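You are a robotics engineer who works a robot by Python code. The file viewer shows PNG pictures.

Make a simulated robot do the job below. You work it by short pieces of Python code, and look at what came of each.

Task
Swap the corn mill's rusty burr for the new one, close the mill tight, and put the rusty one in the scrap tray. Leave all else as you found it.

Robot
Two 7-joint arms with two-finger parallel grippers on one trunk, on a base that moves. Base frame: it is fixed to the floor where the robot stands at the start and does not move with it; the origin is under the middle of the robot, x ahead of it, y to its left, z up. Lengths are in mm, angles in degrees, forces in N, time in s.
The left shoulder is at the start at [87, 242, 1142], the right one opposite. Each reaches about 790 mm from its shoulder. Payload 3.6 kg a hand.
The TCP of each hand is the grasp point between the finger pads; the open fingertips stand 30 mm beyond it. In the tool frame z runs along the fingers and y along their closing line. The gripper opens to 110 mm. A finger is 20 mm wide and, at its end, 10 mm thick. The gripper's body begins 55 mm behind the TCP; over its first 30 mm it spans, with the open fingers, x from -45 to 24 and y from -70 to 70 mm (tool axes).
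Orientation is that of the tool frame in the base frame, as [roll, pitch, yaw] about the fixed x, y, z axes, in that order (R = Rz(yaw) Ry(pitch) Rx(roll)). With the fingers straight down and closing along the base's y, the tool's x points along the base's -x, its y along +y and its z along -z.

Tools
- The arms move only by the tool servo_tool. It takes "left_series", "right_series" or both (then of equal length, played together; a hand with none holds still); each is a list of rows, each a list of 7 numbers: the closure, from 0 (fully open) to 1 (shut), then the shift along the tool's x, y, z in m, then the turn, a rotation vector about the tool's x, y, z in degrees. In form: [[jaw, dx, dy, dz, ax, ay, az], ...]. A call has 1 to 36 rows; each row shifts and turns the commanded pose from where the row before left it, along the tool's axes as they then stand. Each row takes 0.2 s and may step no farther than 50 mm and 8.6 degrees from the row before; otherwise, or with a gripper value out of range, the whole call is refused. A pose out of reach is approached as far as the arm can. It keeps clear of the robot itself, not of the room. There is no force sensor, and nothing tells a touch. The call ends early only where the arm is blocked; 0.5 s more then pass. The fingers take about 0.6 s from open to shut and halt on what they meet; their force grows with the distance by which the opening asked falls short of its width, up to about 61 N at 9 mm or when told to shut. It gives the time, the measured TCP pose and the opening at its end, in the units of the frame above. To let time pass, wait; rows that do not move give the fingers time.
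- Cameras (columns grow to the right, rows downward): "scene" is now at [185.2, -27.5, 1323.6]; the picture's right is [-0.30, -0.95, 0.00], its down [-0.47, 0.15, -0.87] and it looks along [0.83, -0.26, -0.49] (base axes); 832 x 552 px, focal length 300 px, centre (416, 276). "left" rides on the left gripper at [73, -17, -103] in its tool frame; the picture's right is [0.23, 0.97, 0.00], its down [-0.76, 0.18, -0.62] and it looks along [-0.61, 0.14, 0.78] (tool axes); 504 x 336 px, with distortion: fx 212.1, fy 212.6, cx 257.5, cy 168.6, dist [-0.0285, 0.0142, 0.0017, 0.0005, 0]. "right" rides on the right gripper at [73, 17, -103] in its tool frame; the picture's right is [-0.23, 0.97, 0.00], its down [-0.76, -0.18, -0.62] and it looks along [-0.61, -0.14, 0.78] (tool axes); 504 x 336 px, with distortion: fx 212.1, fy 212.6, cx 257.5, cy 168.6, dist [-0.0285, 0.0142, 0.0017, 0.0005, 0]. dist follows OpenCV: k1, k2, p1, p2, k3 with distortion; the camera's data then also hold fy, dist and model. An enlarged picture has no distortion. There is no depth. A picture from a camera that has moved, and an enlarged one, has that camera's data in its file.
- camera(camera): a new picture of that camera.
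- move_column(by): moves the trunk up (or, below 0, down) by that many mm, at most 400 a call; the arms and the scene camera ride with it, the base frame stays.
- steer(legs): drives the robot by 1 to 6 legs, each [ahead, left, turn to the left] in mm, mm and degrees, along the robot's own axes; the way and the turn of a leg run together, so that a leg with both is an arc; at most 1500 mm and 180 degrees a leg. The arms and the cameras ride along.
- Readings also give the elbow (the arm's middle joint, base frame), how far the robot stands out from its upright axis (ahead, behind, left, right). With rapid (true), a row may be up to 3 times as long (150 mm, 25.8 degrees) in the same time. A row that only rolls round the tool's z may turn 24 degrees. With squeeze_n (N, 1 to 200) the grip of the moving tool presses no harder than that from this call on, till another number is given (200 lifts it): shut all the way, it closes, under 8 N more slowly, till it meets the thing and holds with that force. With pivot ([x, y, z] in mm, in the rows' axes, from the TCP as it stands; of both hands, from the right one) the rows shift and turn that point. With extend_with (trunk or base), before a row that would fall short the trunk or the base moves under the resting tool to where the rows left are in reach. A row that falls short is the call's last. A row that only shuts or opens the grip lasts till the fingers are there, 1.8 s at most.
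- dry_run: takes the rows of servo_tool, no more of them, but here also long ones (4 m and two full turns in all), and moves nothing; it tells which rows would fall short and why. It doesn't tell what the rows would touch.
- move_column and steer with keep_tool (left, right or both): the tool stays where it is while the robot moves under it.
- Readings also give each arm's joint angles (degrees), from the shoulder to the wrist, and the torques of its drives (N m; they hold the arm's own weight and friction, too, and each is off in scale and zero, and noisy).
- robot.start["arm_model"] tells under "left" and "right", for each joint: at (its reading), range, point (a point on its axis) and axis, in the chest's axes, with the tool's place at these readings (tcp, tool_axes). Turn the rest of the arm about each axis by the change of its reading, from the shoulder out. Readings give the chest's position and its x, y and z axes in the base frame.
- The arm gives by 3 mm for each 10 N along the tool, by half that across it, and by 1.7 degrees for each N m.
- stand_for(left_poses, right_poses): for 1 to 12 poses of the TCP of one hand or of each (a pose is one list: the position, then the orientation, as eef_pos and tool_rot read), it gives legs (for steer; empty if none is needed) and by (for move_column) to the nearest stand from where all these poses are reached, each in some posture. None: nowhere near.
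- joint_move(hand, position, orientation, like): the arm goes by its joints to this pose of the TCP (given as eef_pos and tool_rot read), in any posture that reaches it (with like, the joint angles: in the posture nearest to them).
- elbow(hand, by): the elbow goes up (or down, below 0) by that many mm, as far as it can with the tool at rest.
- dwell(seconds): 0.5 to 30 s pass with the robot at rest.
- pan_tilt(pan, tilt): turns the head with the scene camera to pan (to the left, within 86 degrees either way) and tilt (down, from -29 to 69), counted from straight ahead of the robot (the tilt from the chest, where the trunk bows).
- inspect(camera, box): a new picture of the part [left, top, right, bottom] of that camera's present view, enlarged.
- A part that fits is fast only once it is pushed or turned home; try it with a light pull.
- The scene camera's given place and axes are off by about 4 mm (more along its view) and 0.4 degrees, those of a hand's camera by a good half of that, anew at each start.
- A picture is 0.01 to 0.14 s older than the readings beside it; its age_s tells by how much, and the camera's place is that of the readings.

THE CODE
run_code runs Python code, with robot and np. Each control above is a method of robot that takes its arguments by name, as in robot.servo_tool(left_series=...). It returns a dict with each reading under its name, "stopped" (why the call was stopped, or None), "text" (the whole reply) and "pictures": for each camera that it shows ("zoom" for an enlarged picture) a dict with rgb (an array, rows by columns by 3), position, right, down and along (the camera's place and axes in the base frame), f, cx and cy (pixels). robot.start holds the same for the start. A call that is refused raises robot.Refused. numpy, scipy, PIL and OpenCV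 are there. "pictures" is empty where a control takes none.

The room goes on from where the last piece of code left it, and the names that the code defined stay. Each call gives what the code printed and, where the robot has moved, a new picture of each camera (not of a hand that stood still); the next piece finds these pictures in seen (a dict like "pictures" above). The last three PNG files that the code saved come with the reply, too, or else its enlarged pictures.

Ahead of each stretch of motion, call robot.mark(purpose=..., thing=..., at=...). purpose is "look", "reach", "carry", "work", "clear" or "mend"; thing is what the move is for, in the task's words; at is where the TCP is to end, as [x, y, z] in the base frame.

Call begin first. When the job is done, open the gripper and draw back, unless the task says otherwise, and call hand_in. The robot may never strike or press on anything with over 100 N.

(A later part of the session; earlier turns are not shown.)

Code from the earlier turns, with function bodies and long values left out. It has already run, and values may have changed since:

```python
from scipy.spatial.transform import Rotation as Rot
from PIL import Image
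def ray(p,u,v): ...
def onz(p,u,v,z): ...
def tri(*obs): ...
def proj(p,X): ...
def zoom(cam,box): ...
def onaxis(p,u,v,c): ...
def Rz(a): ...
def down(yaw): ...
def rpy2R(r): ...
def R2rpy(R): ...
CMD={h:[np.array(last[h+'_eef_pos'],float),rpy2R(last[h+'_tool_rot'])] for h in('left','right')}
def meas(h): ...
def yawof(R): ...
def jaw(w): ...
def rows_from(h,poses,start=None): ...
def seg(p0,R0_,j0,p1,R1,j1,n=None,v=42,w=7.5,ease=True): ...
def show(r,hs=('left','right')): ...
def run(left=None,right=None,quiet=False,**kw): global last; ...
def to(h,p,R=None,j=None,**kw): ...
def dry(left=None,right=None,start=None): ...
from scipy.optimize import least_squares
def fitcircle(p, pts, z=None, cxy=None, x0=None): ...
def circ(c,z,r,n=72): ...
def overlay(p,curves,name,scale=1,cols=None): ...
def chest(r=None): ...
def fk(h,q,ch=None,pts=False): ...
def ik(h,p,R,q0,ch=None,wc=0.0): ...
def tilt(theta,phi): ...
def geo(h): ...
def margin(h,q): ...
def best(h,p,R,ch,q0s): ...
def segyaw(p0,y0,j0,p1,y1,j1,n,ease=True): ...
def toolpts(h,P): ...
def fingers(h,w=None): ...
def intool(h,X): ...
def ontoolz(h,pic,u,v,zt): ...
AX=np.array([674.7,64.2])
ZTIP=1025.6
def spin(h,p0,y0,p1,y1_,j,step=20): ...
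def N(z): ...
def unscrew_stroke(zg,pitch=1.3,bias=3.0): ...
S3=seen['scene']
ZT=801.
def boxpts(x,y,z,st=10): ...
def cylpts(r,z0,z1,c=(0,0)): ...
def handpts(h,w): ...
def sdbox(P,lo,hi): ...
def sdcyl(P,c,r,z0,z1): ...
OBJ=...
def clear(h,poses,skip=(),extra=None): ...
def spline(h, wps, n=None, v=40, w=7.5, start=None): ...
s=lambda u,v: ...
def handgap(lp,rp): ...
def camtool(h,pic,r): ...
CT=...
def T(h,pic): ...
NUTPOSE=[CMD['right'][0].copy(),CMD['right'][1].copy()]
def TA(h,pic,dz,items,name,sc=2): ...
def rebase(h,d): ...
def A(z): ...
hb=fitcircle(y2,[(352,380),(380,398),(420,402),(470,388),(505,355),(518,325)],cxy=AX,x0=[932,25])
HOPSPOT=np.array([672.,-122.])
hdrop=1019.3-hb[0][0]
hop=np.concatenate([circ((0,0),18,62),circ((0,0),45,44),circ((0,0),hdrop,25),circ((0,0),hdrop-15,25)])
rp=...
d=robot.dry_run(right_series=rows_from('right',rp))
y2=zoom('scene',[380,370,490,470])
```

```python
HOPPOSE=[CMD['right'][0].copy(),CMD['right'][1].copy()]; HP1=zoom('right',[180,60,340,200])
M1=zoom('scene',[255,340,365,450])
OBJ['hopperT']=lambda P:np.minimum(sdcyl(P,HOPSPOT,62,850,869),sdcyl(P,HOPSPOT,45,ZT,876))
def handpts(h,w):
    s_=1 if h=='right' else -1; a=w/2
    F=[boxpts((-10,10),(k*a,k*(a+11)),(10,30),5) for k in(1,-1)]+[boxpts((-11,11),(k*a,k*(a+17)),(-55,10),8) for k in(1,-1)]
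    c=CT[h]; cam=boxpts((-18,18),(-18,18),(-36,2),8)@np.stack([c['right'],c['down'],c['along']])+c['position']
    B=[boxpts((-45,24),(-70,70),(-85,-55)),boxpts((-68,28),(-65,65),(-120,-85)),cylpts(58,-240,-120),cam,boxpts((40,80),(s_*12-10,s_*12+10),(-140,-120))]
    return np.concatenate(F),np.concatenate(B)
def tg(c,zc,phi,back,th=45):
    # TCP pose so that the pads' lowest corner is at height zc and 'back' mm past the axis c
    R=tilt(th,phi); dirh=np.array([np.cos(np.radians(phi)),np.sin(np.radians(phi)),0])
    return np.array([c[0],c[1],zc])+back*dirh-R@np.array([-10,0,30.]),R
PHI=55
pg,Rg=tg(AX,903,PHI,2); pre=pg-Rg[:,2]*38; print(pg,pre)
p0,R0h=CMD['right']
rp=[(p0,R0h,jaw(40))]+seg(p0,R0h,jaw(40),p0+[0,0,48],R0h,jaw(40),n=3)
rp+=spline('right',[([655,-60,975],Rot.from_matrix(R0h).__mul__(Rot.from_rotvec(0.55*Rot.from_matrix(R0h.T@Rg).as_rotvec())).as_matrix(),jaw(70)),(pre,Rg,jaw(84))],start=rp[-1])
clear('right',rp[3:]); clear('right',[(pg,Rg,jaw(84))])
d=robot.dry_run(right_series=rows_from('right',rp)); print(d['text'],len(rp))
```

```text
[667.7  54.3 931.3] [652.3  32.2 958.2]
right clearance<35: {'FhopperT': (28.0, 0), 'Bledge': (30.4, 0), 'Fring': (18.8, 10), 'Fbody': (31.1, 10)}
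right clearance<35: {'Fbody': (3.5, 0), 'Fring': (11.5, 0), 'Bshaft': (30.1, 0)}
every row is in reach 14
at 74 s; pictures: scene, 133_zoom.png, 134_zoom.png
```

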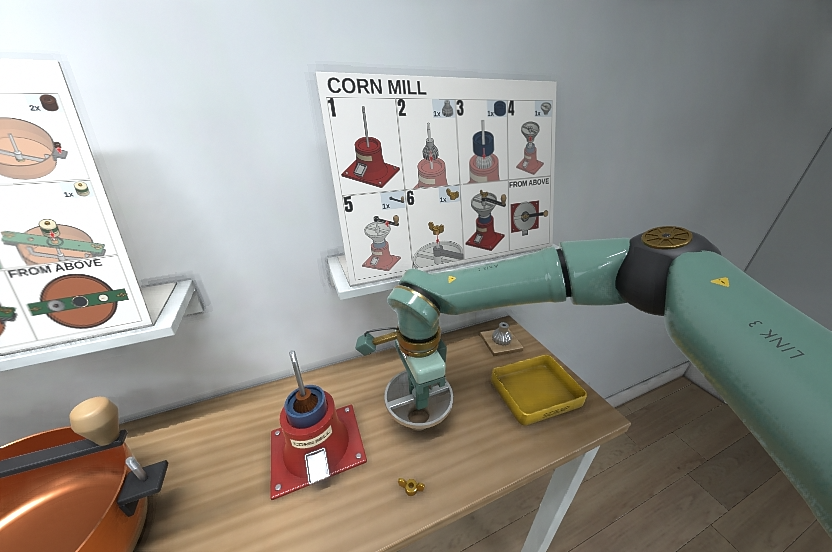

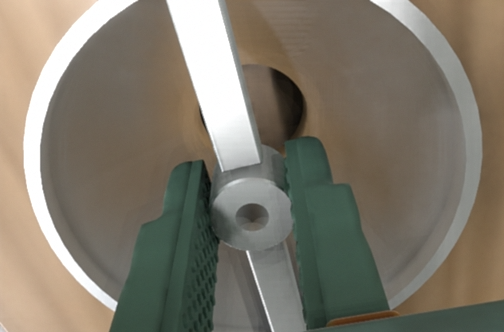

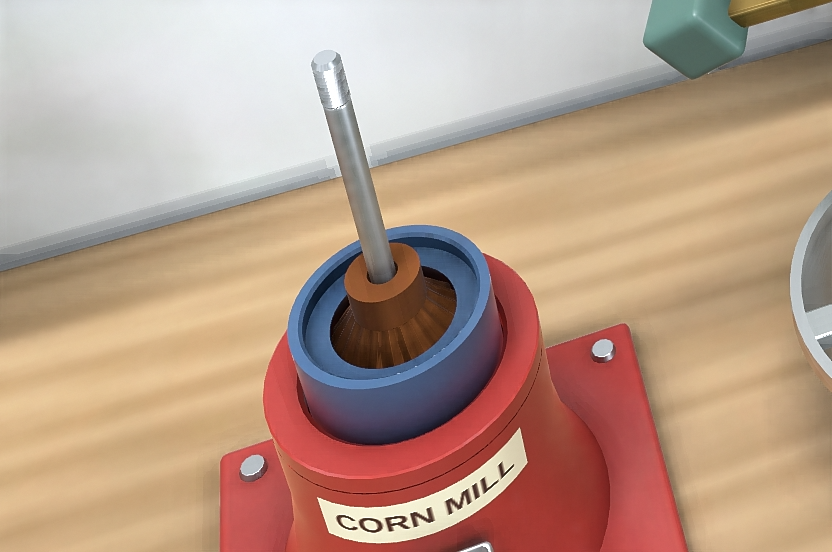

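```python
print('tip',onaxis(M1,326,57,AX))
print('ring top',fitcircle(M1,[(287,330),(305,372),(360,389),(430,370),(480,320),(492,275),(425,225),(330,258)],cxy=AX,x0=[925,30]))
print('body top',fitcircle(M1,[(263,395),(285,450),(360,478),(450,455),(520,385),(542,320)],cxy=AX,x0=[900,41]))
print('burr top',fitcircle(M1,[(344,280),(358,299),(380,302),(408,288),(421,263),(400,243)],cxy=AX,x0=[938,11]))
print('burr neck bot',fitcircle(M1,[(356,320),(370,329),(390,329),(415,315),(427,292)],cxy=AX,x0=[925,11]))
robot.mark(purpose='reach',thing='ring (after letting the hopper go)',at=list(pre))
r=run(right=rp)
y1=zoom('right',[150,20,370,200]); y2=zoom('scene',[255,340,365,450])
def world2tool_curves(h,curves,pose=None):
    p,R=pose or CMD[h]; return [(np.array(c)-p)@R for c in curves]
overlay(T('right',y1),world2tool_curves('right',[circ(AX,924.2,30.2),circ(AX,938.3,11.2),circ(AX,899.5,41.6),circ(AX,ZTIP,2.7)]),'o1.png',2)
```

```text
tip [ 674.7   64.  1025.6]
ring top (array([923. ,  30.4]), np.float64(0.2495870809091798))
body top (array([899.1,  42.5]), np.float64(0.8297857415598813))
burr top (array([937.1,  11.2]), np.float64(0.33092210525514787))
burr neck bot (array([924.3,  11. ]), np.float64(0.1348340228819893))
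t 77.8 stopped None
right [654.2  32.8 958. ] rot [179.9, -45.0, 55.1] yaw -124.9 w 84.4 cmd [652.3  32.2 958.2] -125.0
   q [95.9, 30.9, -93.4, 111.8, -136.0, 54.9, 22.4] tq [14.94, 1.06, 7.68, 0.24, -0.34, -0.59, 0.03] elb [503.8, -357.1, 1114.8]
chest [204.7, 19.4, 1144.3] base [134.5, 20.1, -0.1]
at 78 s; pictures: scene, right, o1.png
```

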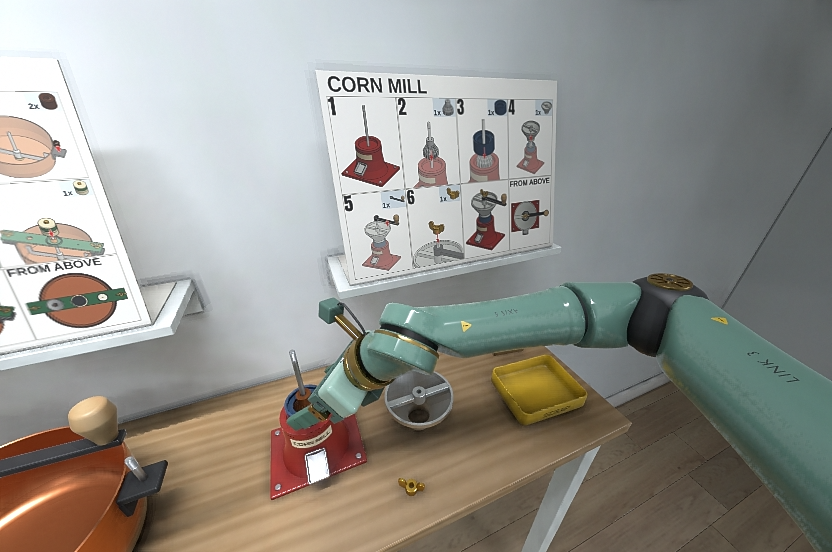

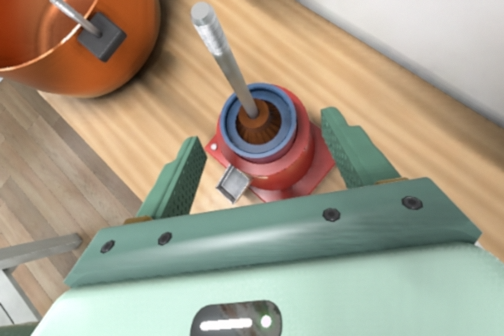

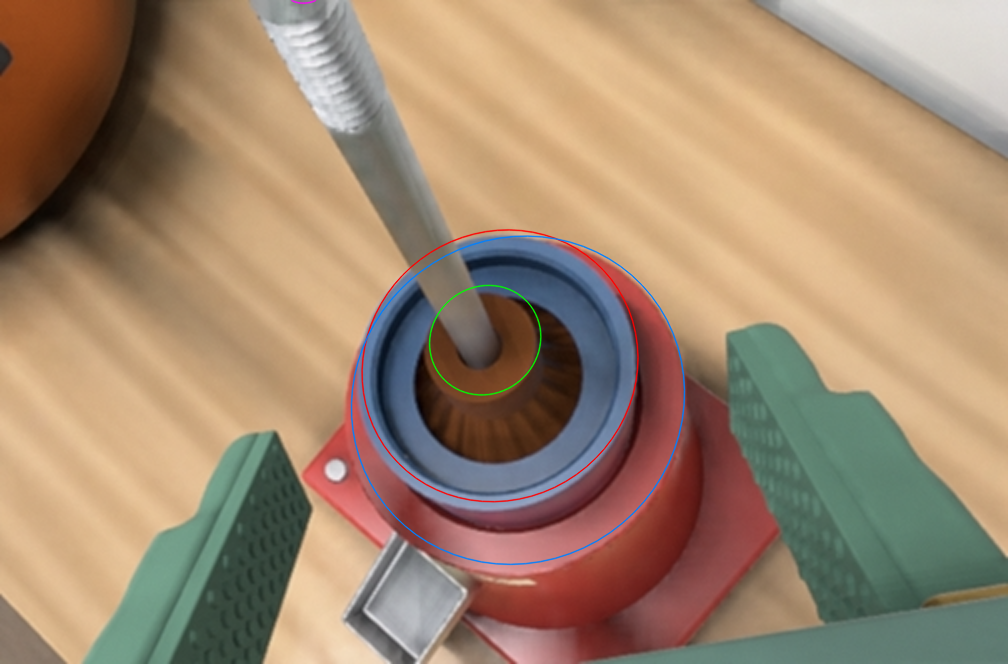

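```python
def W(h,pic,pose=None):
    p,R=pose or CMD[h]; c=CT[h]
    return {**pic,'position':p+R@c['position'],'right':R@c['right'],'down':R@c['down'],'along':R@c['along']}
WP=W('right',y1)
ptsr=[s(*a) for a in [(360,380),(385,460),(440,502),(500,509),(570,485),(620,430),(635,360),(610,285),(560,246),(505,236),(385,310)]]
for z in (922,923.5,925): print(z,fitcircle(WP,ptsr,z=z))
cr=fitcircle(WP,ptsr,z=923.5)[0][:2]
rebase('right',[*(AX-cr),0]); HOPPOSE_shift=AX-cr; print(AX-cr)
robot.mark(purpose='reach',thing='ring',at=list(pg))
rp=to('right',pg,Rg,jaw(76),n=4)+[(pg,Rg,1.0)]
r=run(right=rp,squeeze_n=45)
RG0=(zoom('right',[150,20,370,200]),zoom('scene',[255,340,365,450]))
```

```text
922 (array([673.5,  63.9,  30.6]), np.float64(1.0308384799111323))
923.5 (array([673.3,  63.4,  30.4]), np.float64(1.0212989809988038))
925 (array([673.1,  62.8,  30.1]), np.float64(1.0117594823797091))
[1.4 0.8]
t 80.8 stopped None
right [669.2  53.6 930.5] rot [-179.9, -44.8, 55.1] yaw -124.9 w 59.2 cmd [667.7  54.3 931.3] -125.0
   q [92.7, 26.2, -94.0, 105.3, -137.3, 52.8, 21.8] tq [17.34, 0.26, 8.6, -0.1, -0.48, -0.72, 0.07] elb [514.2, -334.1, 1095.1]
chest [204.5, 19.3, 1144.3] base [134.5, 20.1, -0.1]
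at 81 s; pictures: scene, right, 142_zoom.png, 143_zoom.png
```

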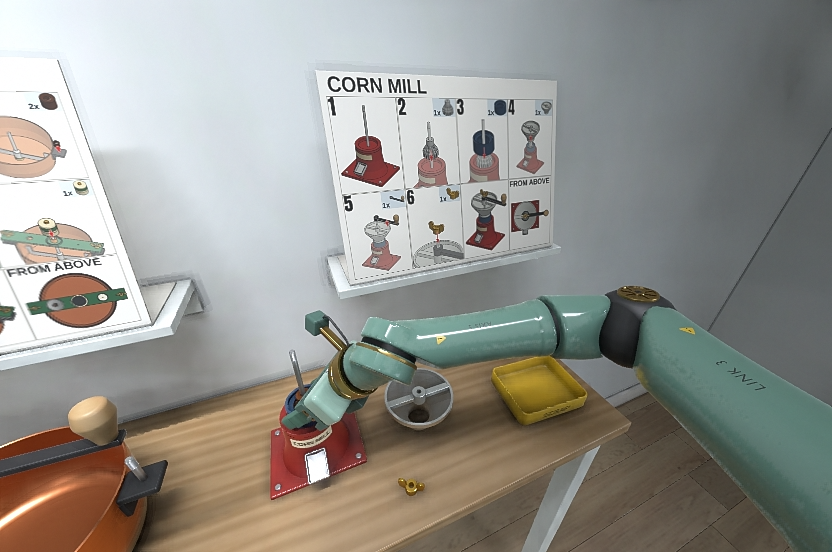

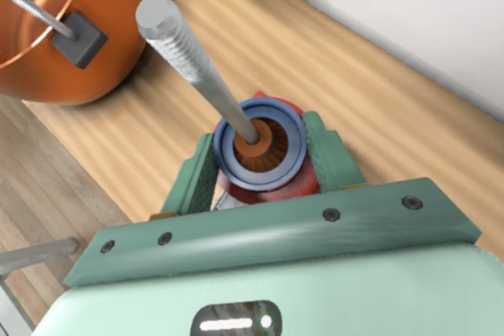

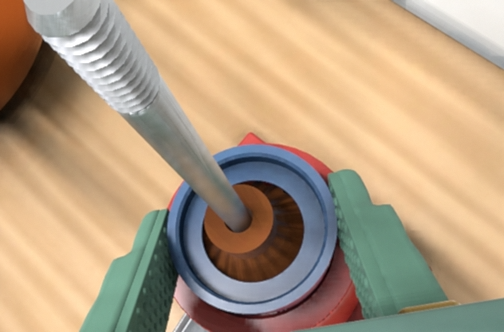

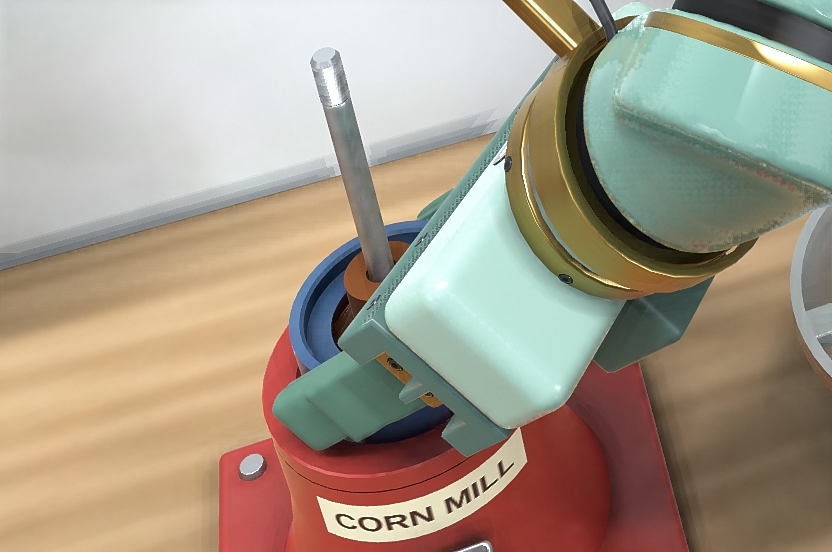

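```python
RINGPOSE=[pg.copy(),Rg.copy()]
robot.mark(purpose='carry',thing='ring (lift off the shaft)',at=list(pg+[0,0,150]))
r=run(right=to('right',pg+[0,0,12],n=3))
y1=zoom('right',[150,20,370,200]); y2=zoom('scene',[255,340,365,450])
```

```text
t 81.7 stopped None
right [666.9  53.5 942.2] rot [-179.9, -44.8, 55.1] yaw -124.9 w 59.2 cmd [667.7  54.3 943.3] -125.0
   q [94.0, 26.3, -93.4, 106.0, -136.2, 53.9, 21.4] tq [16.91, 0.45, 8.89, 0.05, -0.33, -0.78, 0.01] elb [513.8, -333.6, 1106.1]
chest [204.7, 19.3, 1144.3] base [134.5, 20.1, -0.1]
at 82 s; pictures: scene, right, 146_zoom.png, 147_zoom.png
```

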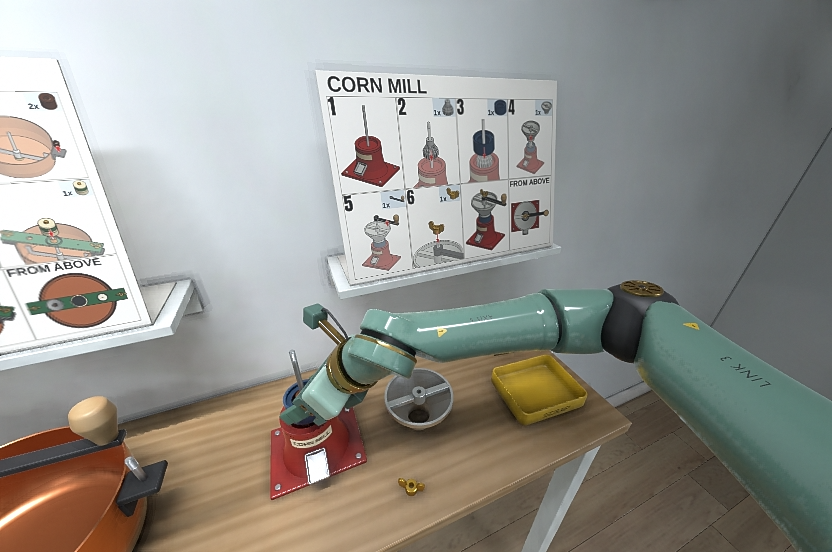

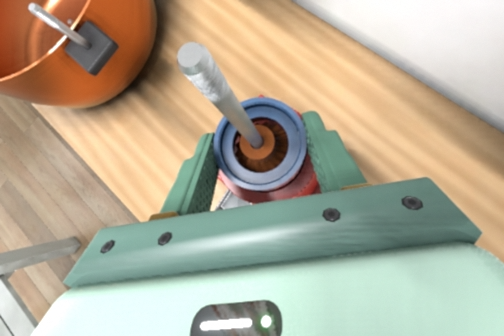

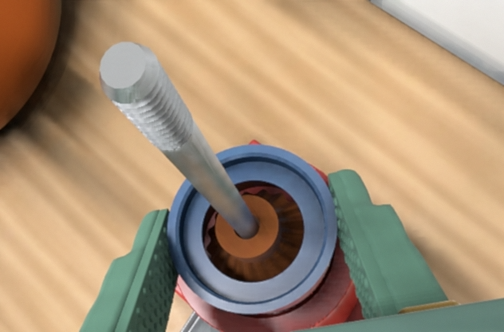

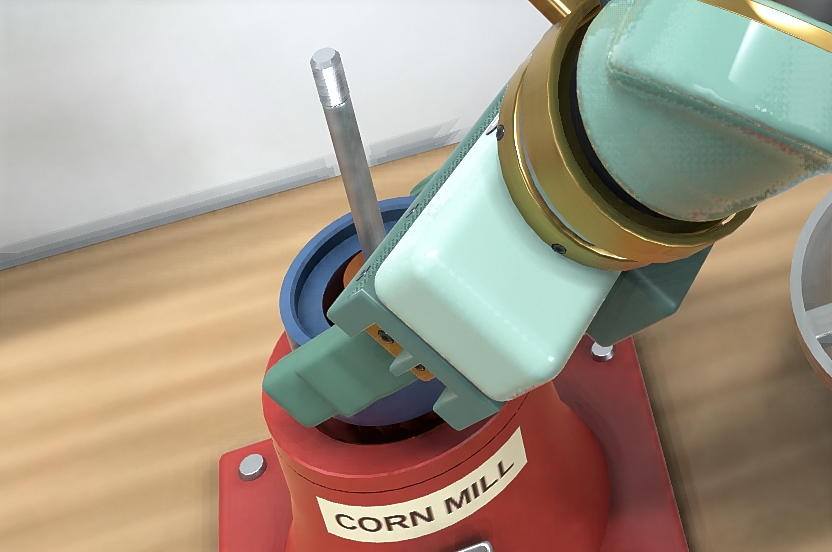

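```python
def zfit(p,pts,r,c=None,z0=900):
    c=AX if c is None else c
    return least_squares(lambda x:[np.linalg.norm(onz(p,u,v,x[0])[:2]-c)-r for u,v in pts],[z0]).x[0]
zb=zfit(y2,[(345,420),(380,426),(410,421),(432,410)],30.3); ztop=zfit(y2,[(279,305),(295,255),(330,217),(380,198),(290,335)],30.3,z0=935); print(zb,ztop,ztop-zb,onaxis(y2,325,55,AX))
RINGH=ztop-zb
del OBJ['ring']; OBJ['burr']=lambda P:np.minimum(sdcyl(P,AX,11.2,890,937.5),sdcyl(P,AX,24,890,910))
RINGSPOT=np.array([622.,-236.]); ringbot=923.5-RINGH
dz=ZT-ringbot; pset=pg+[*(RINGSPOT-AX),dz]; print(ringbot,pset)
ringpts=(np.concatenate([circ(AX,ringbot,30.4),circ(AX,923.5,30.4)])-pg)@Rg
top=pg+[0,0,1025.6+12-ringbot]
rp=to('right',top,n=6)
rp+=spline('right',[(top+[-8,-55,3],Rg,1),(pset+[5,45,150],Rg,1),(pset+[0,0,60],Rg,1),(pset+[0,0,7],Rg,1)],start=rp[-1])
clear('right',[(a,b,jaw(60)) for a,b,c in rp],extra=ringpts); clear('right',[(pset,Rg,jaw(76))])
d=robot.dry_run(right_series=rows_from('right',rp)); print(d['text'],len(rp))
```

```text
904.9858408921724 937.0404254165816 32.054584524409165 [ 674.7   64.  1025.5]
891.4454154755908 [ 615.  -245.9  840.8]
right clearance<35: {'Fbody': (31.0, 0), 'Fshaft': (26.0, 0), 'Fburr': (18.8, 0), 'Bshaft': (30.1, 0), 'Xbody': (19.5, 0), 'Xshaft': (14.9, 6), 'Xburr': (11.0, 0), 'XhopperT': (32.1, 17), 'Ftray': (16.5, 18), 'Xtable': (7.0, 18), 'Xtray': (30.6, 17), 'Ftable': (18.6, 18), 'Btray': (18.9, 18)}
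right clearance<35: {'Ftable': (11.6, 0), 'Ftray': (8.7, 0), 'Btray': (11.9, 0)}
every row is in reach 19
at 82 s; pictures: scene
```

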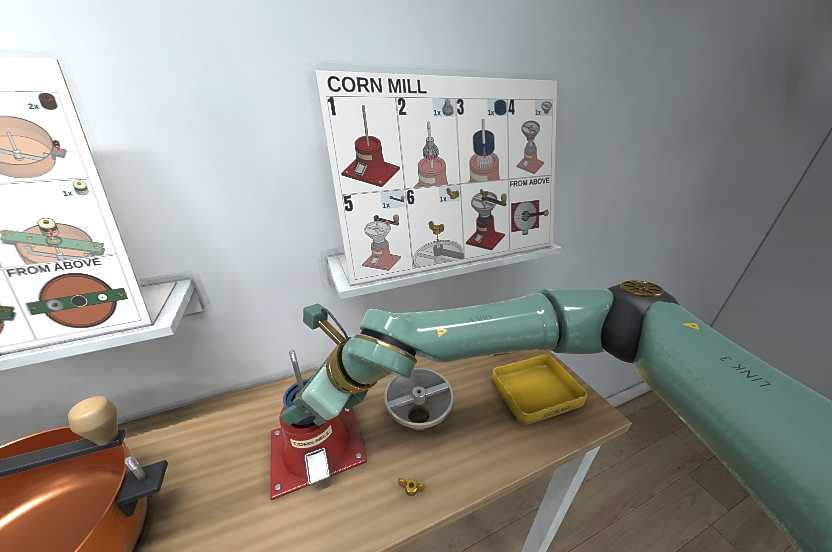

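```python
RINGSPOT=np.array([578.,-195.]); pset=pg+[*(RINGSPOT-AX),dz]
rp=to('right',top,n=6)
rp+=spline('right',[(top+[-20,-50,3],Rg,1),(pset+[5,30,140],Rg,1),(pset+[0,0,60],Rg,1),(pset+[0,0,7],Rg,1)],start=rp[-1])
clear('right',[(a,b,jaw(60)) for a,b,c in rp],extra=ringpts); clear('right',[(pset,Rg,jaw(76))])
d=robot.dry_run(right_series=rows_from('right',rp)); print(d['text'],len(rp))
if 'every row' in d['text']:
    robot.mark(purpose='carry',thing='ring (to the table)',at=list(pset))
    r=run(right=rp)
    y1=zoom('right',[150,20,370,200]); y2=zoom('scene',[420,400,540,500]); M2=zoom('scene',[255,340,365,450])
```

```text
right clearance<35: {'Fbody': (31.0, 0), 'Fshaft': (26.0, 0), 'Fburr': (18.8, 0), 'Bshaft': (30.1, 0), 'Xbody': (19.5, 0), 'Xshaft': (14.8, 6), 'Xburr': (11.0, 0), 'XhopperT': (26.6, 15), 'Xtable': (7.0, 17), 'Ftable': (18.6, 17), 'Btray': (20.6, 17)}
right clearance<35: {'Ftable': (11.6, 0), 'Btray': (14.4, 0)}
every row is in reach 18
t 85.9 stopped None
right [ 571.7 -205.2  849.4] rot [-180.0, -45.0, 55.1] yaw -124.9 w 59.2 cmd [ 571.  -204.9  847.8] -125.0
   q [81.4, 75.6, -101.3, 125.8, -119.7, 27.8, -7.3] tq [10.42, 4.07, 7.13, 1.83, -0.02, -0.8, 0.0] elb [321.1, -518.3, 1096.8]
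chest [204.2, 19.7, 1143.2] base [134.5, 20.1, -0.1]
at 86 s; pictures: scene, right, 153_zoom.png, 154_zoom.png, 155_zoom.png
```

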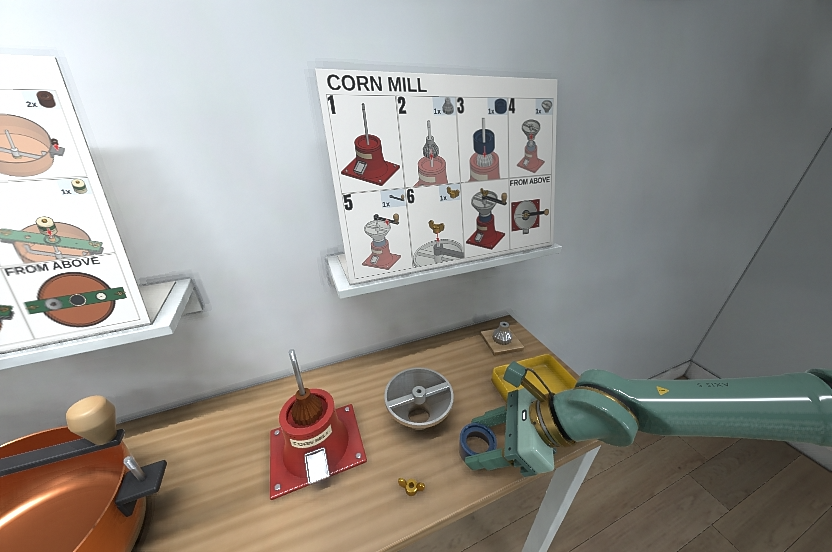

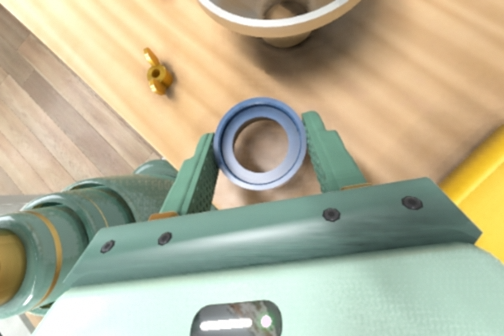

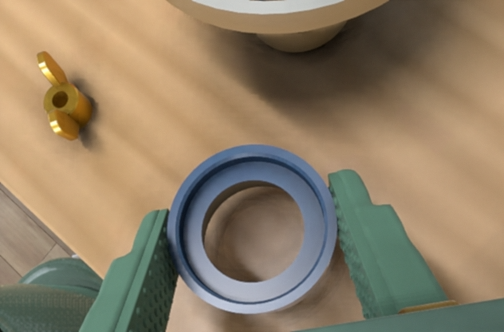

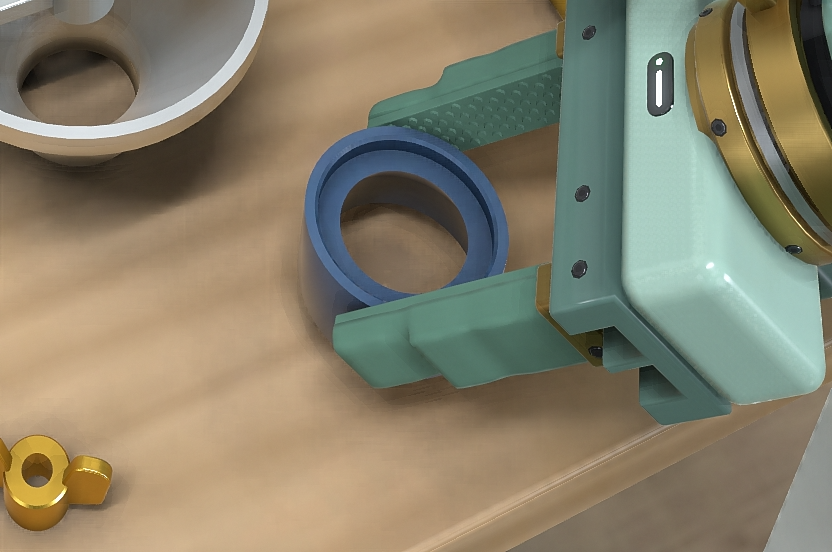

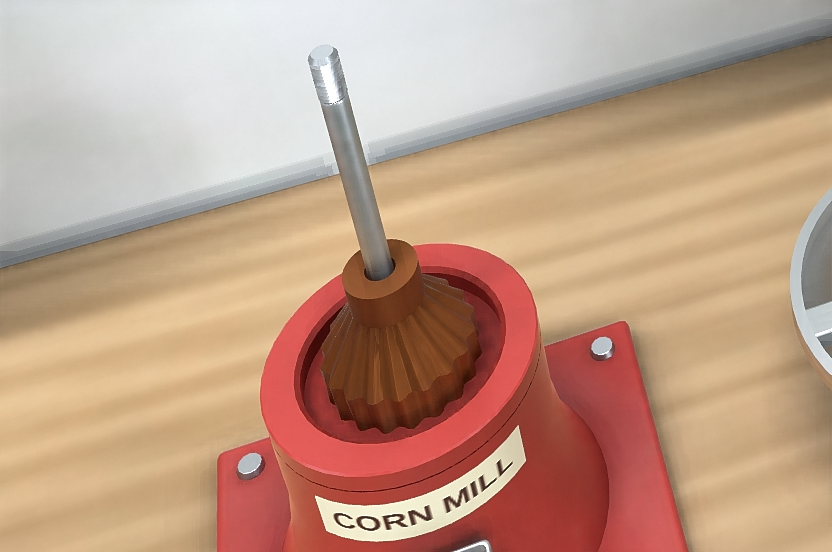

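```python
print('tip',onaxis(M2,322,52,AX))
print('burr top',fitcircle(M2,[(342,277),(356,296),(378,299),(406,285),(419,260),(398,239)],cxy=AX,x0=[938,11]))
print('burr neck bot',fitcircle(M2,[(354,317),(368,326),(388,326),(413,312),(425,290)],cxy=AX,x0=[925,11]))
print('burr teeth top',fitcircle(M2,[(322,368),(340,392),(378,402),(425,392),(460,362),(477,325)],cxy=AX,x0=[903,23]))
print('burr bot',fitcircle(M2,[(330,400),(345,420),(388,433),(432,420),(464,388),(479,352)],cxy=AX,x0=[892,23]))
r=run(right=to('right',pset+[0,0,-1.5],n=3))
RG1=zoom('right',[150,20,370,200]); y2=zoom('scene',[420,400,540,500])
```

```text
tip [ 674.7   64.2 1025.6]
burr top (array([937. ,  11.2]), np.float64(0.44980923866379285))
burr neck bot (array([924.1,  10.9]), np.float64(0.08481269960033799))
burr teeth top (array([905. ,  23.3]), np.float64(0.6675167786740204))
burr bot (array([891.2,  23.1]), np.float64(0.9242192330750711))
t 86.7 stopped None
right [ 571.9 -206.5  838.5] rot [-180.0, -45.0, 55.1] yaw -124.9 w 59.2 cmd [ 571.  -204.9  839.3] -125.0
   q [79.9, 74.9, -101.5, 124.7, -120.6, 26.2, -6.7] tq [9.89, 3.63, 7.1, 1.74, -0.01, -0.88, 0.02] elb [323.5, -514.3, 1093.1]
chest [204.3, 19.6, 1143.2] base [134.5, 20.1, -0.1]
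at 87 s; pictures: scene, right, 158_zoom.png, 159_zoom.png
```

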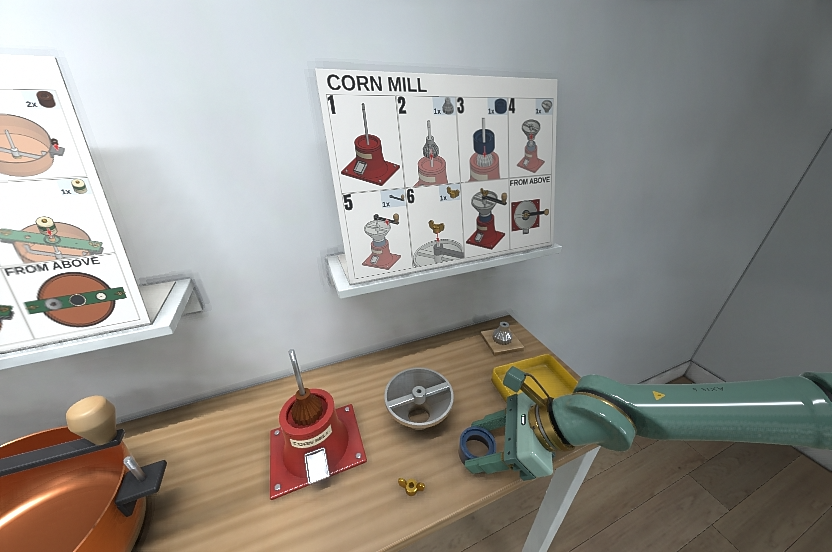

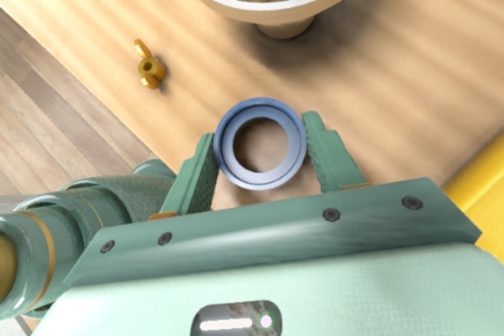

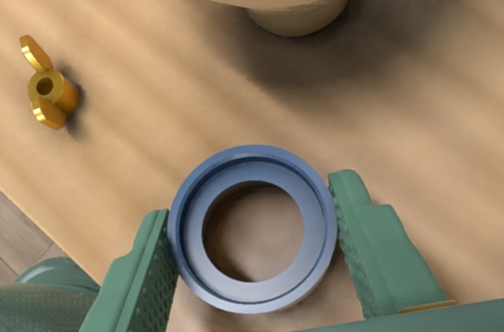

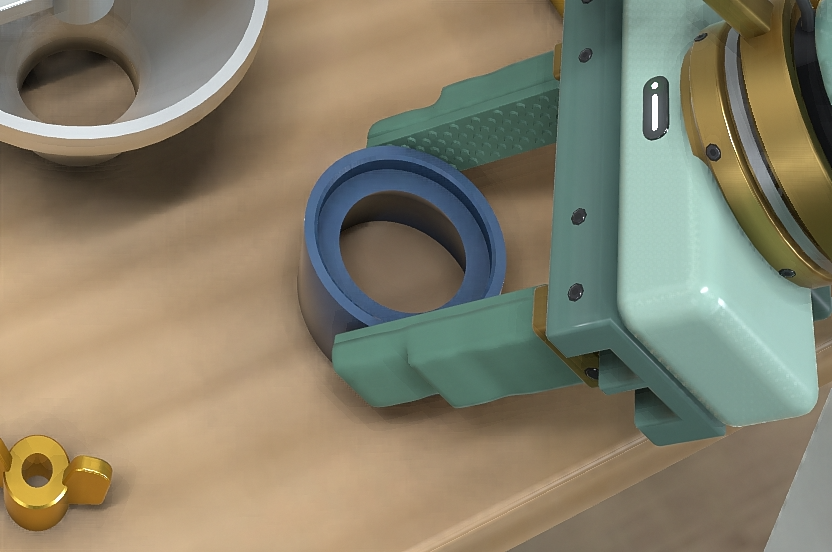

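```python
RINGSET=[CMD['right'][0].copy(),CMD['right'][1].copy()]
OBJ['ringT']=lambda P:sdcyl(P,RINGSPOT,30.5,ZT,833.5)
pb,Rb=tg(AX,923.6,PHI,1.5); preb=pb-Rb[:,2]*28
p0=RINGSET[0]
rp=[(p0,Rg,jaw(76))]
rp+=spline('right',[(p0+[-4,-4,55],Rg,jaw(76)),([600,-90,965],Rg,jaw(55)),(preb,Rb,jaw(42))],start=rp[-1])
clear('right',rp); clear('right',[(pb,Rb,jaw(40))])
d=robot.dry_run(right_series=rows_from('right',rp)); print(d['text'],len(rp))
if 'every row' in d['text']:
    robot.mark(purpose='reach',thing='rusty burr (after letting the ring go)',at=list(pb))
    r=run(right=rp)
    y1=zoom('right',[190,70,330,180])
    overlay(W('right',y1),[circ(AX,937,11.1),circ(AX,899.3,42),circ(AX,937,4)],'o1.png',2)
```

```text
right clearance<35: {'Ftable': (10.1, 0), 'FringT': (7.2, 1), 'Btray': (13.2, 0), 'Fshaft': (17.4, 11), 'Fburr': (17.3, 11)}
right clearance<35: {'Fbody': (24.1, 0), 'Fshaft': (16.1, 0), 'Fburr': (8.9, 0), 'Bshaft': (30.6, 0)}
every row is in reach 12
t 89.8 stopped None
right [657.5  36.9 971.2] rot [179.9, -45.1, 55.2] yaw -124.8 w 41.7 cmd [656.1  37.6 971.7] -125.0
   q [95.5, 30.2, -90.4, 111.3, -135.0, 57.9, 19.8] tq [14.97, 0.8, 8.01, 0.13, -0.34, -0.65, 0.07] elb [505.0, -352.7, 1115.4]
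chest [204.8, 19.1, 1145.3] base [134.5, 20.1, -0.1]
at 90 s; pictures: scene, right, o1.png
```

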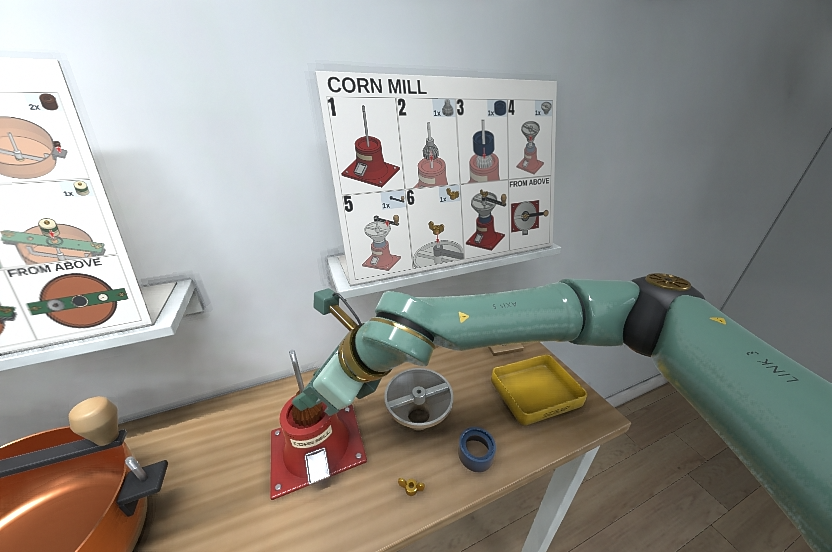

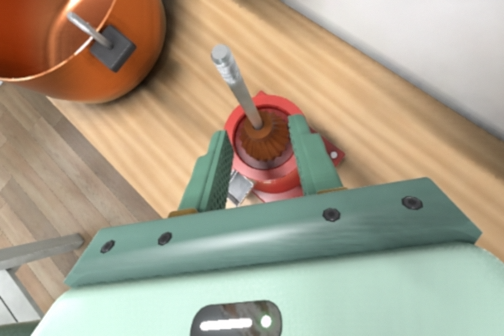

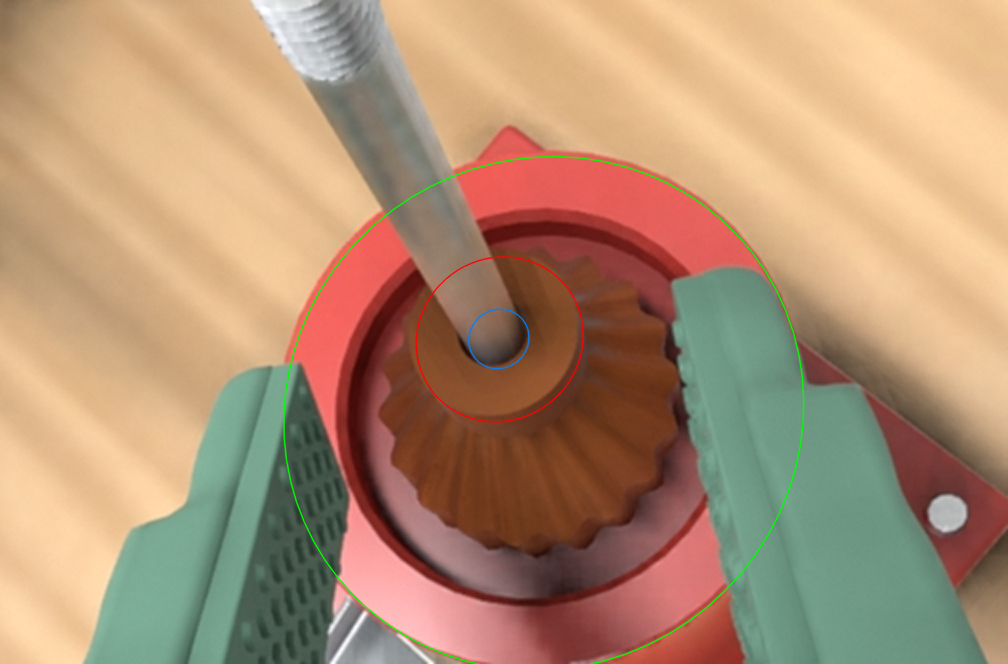

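```python
WP=W('right',y1)
ptsb=[s(*a) for a in [(412,340),(430,388),(490,417),(550,392),(579,330),(555,272),(505,251)]]
print(fitcircle(WP,ptsb,z=937))
print('body',fitcircle(WP,[s(*a) for a in [(284,370),(320,270),(450,168),(550,150),(660,176),(750,262),(350,590),(700,610)]],z=899.3))
print('tip',onz(W('right',seen['right']),220,53,ZTIP))
cb=fitcircle(WP,ptsb,z=937)[0][:2]
rebase('right',[*(AX-cb),0]); print(AX-cb)
rp=to('right',pb,Rb,jaw(34),n=4)+[(pb,Rb,1.0)]
r=run(right=rp,squeeze_n=55)
BR0=(zoom('right',[190,90,330,200]),zoom('scene',[255,340,365,450]),seen['right'] if False else robot.camera(camera='right')['pictures']['right'])
```

```text
(array([674.8,  65.2,  11.1]), np.float64(0.12410574578321842))
body (array([674.5,  65.5,  42.2]), np.float64(0.9051235208316797))
tip [ 674.9   66.2 1025.6]
[-0.1 -1. ]
t 91.5 stopped None
right [667.4  53.7 952.8] rot [-180.0, -44.9, 55.0] yaw -125.0 w 20.8 cmd [667.4  53.8 951.9] -125.0
   q [93.2, 26.3, -91.0, 106.3, -136.3, 56.1, 19.7] tq [14.77, 0.71, 7.45, 0.5, -0.23, -0.53, 0.03] elb [514.0, -333.4, 1099.4]
chest [204.9, 19.1, 1145.3] base [134.5, 20.1, -0.1]
at 92 s; pictures: scene, right, 166_zoom.png, 167_zoom.png
```

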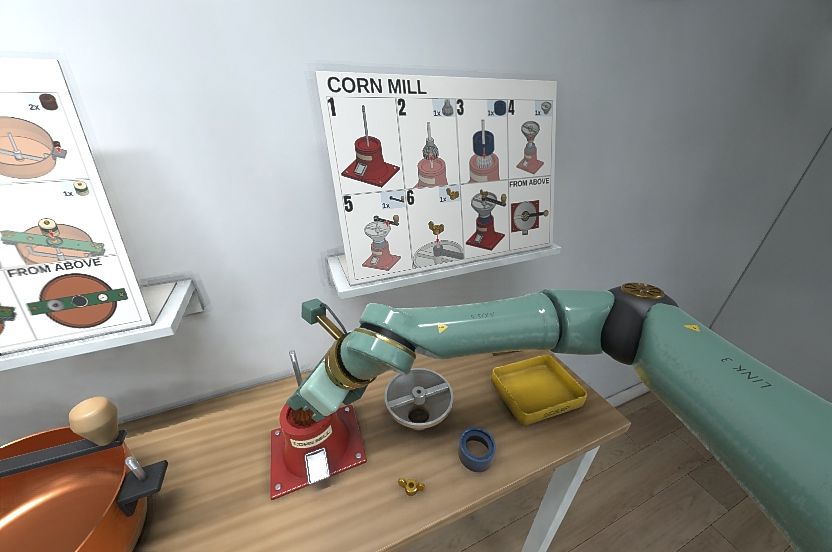

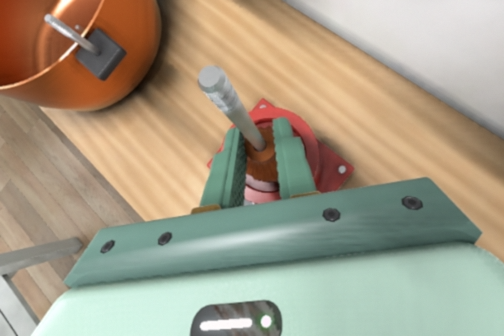

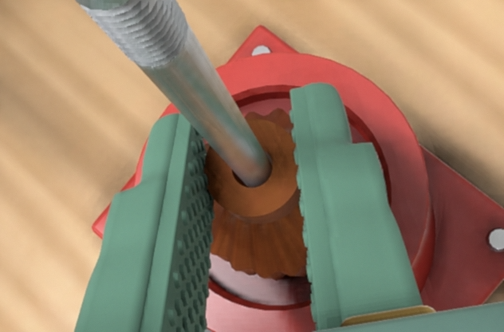

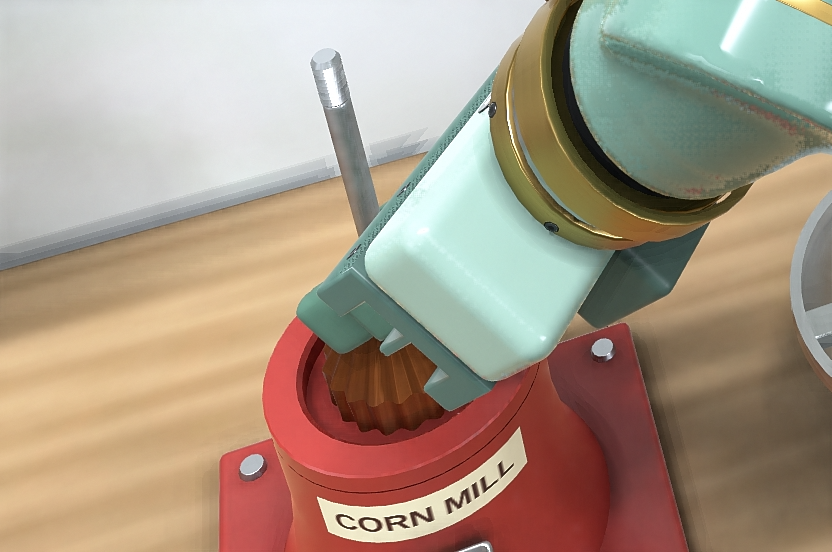

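```python
robot.mark(purpose='carry',thing='rusty burr (lift off the shaft)',at=list(pb+[0,0,142]))
r=run(right=to('right',pb+[0,0,12],n=3))
y1=zoom('right',[190,90,330,200]); y2=zoom('scene',[255,340,365,450])
```

```text
t 92.5 stopped None
right [667.7  54.7 963.1] rot [179.9, -44.8, 55.0] yaw -125.0 w 20.8 cmd [667.4  53.8 963.9] -125.0
   q [94.5, 26.5, -90.4, 106.8, -135.1, 57.3, 19.1] tq [16.75, 0.2, 8.82, -0.02, -0.37, -0.98, -0.01] elb [510.7, -336.6, 1110.1]
chest [205.1, 19.1, 1145.2] base [134.5, 20.1, -0.1]
at 93 s; pictures: scene, right, 171_zoom.png, 172_zoom.png
```

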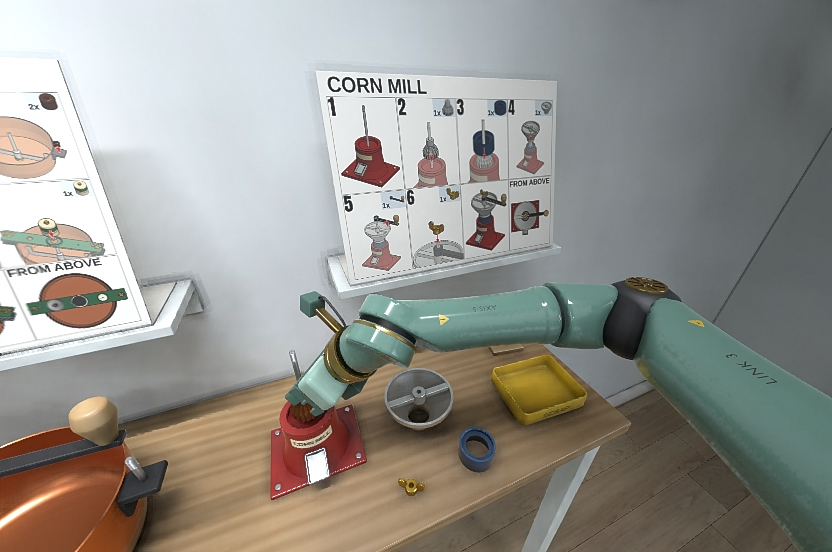

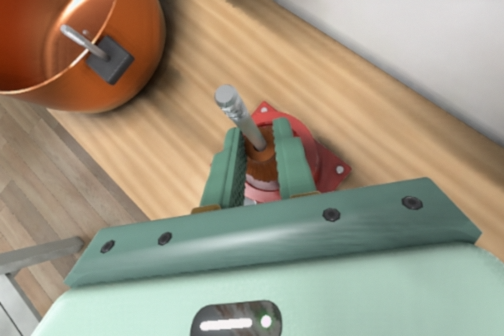

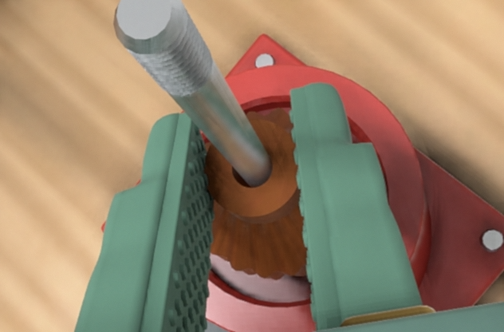

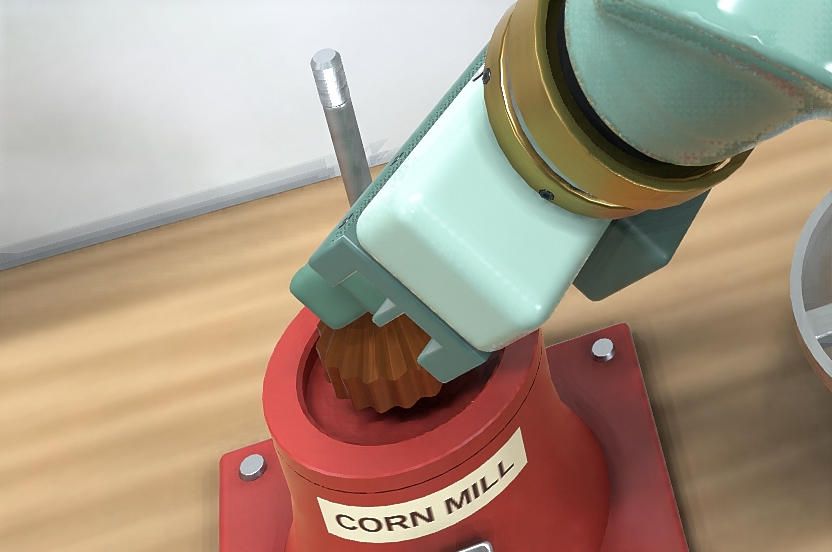

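```python
r=run(right=to('right',pb+[0,0,142],n=9))
BR1=(zoom('right',[190,90,330,200]),zoom('scene',[255,300,345,380]),robot.camera(camera='right')['pictures']['right'])
BR1s=zoom('right',[225,115,295,185])
```

```text
t 94.7 stopped None
right [ 668.5   55.  1093.5] rot [-180.0, -44.7, 54.9] yaw -125.1 w 20.8 cmd [ 667.4   53.8 1093.9] -125.0
   q [108.9, 25.6, -83.8, 104.6, -119.4, 67.2, 11.4] tq [17.65, 0.89, 9.41, -1.24, -0.51, -1.01, 0.08] elb [515.6, -331.2, 1186.0]
chest [205.0, 19.2, 1145.3] base [134.5, 20.1, -0.1]
at 95 s; pictures: scene, right, 175_zoom.png, 176_zoom.png, 178_zoom.png
```

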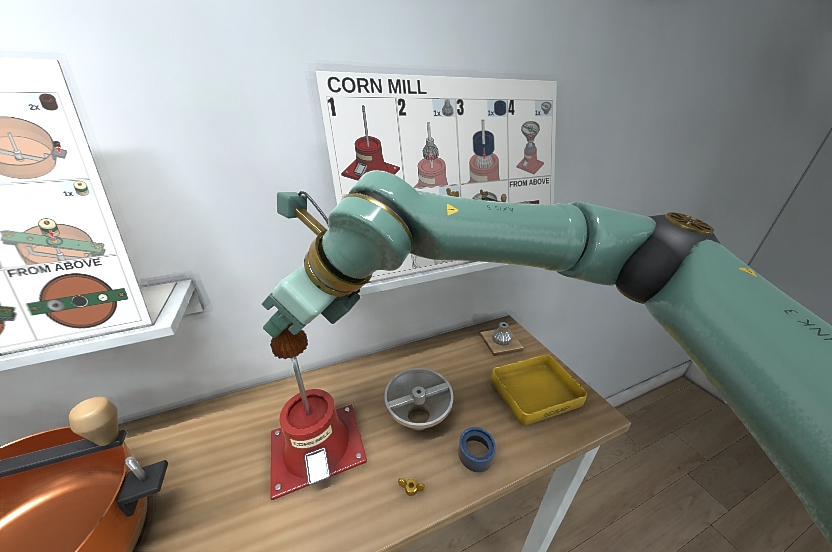

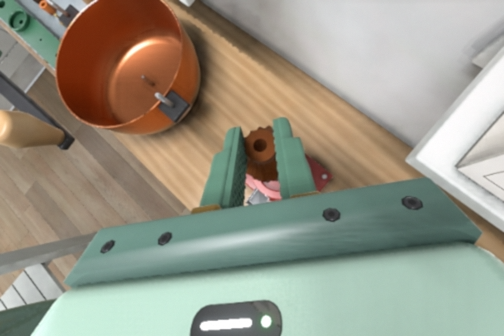

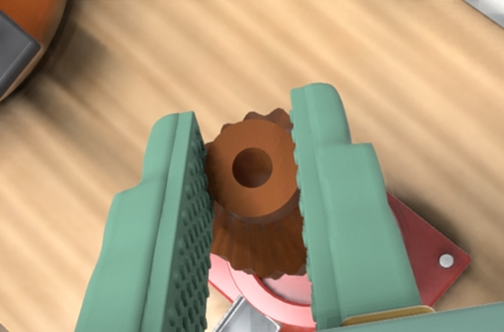

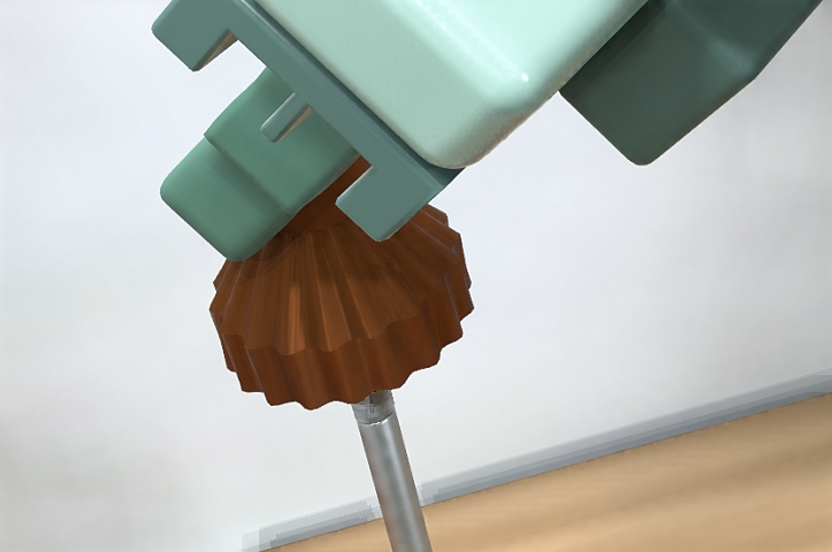

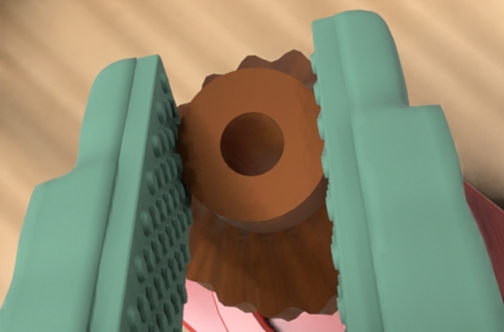

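```python
q1=zoom('right',[390,80,504,220]); q2=zoom('scene',[470,305,600,435])
Image.fromarray(S3['rgb'][240:310,315:400]).resize((850,700),Image.BICUBIC).save('o1.png')
Image.fromarray(q1['rgb']).save('o2.png'); Image.fromarray(q2['rgb']).save('o3.png')
```

```text
at 95 s; pictures: o1.png, o2.png, o3.png
```

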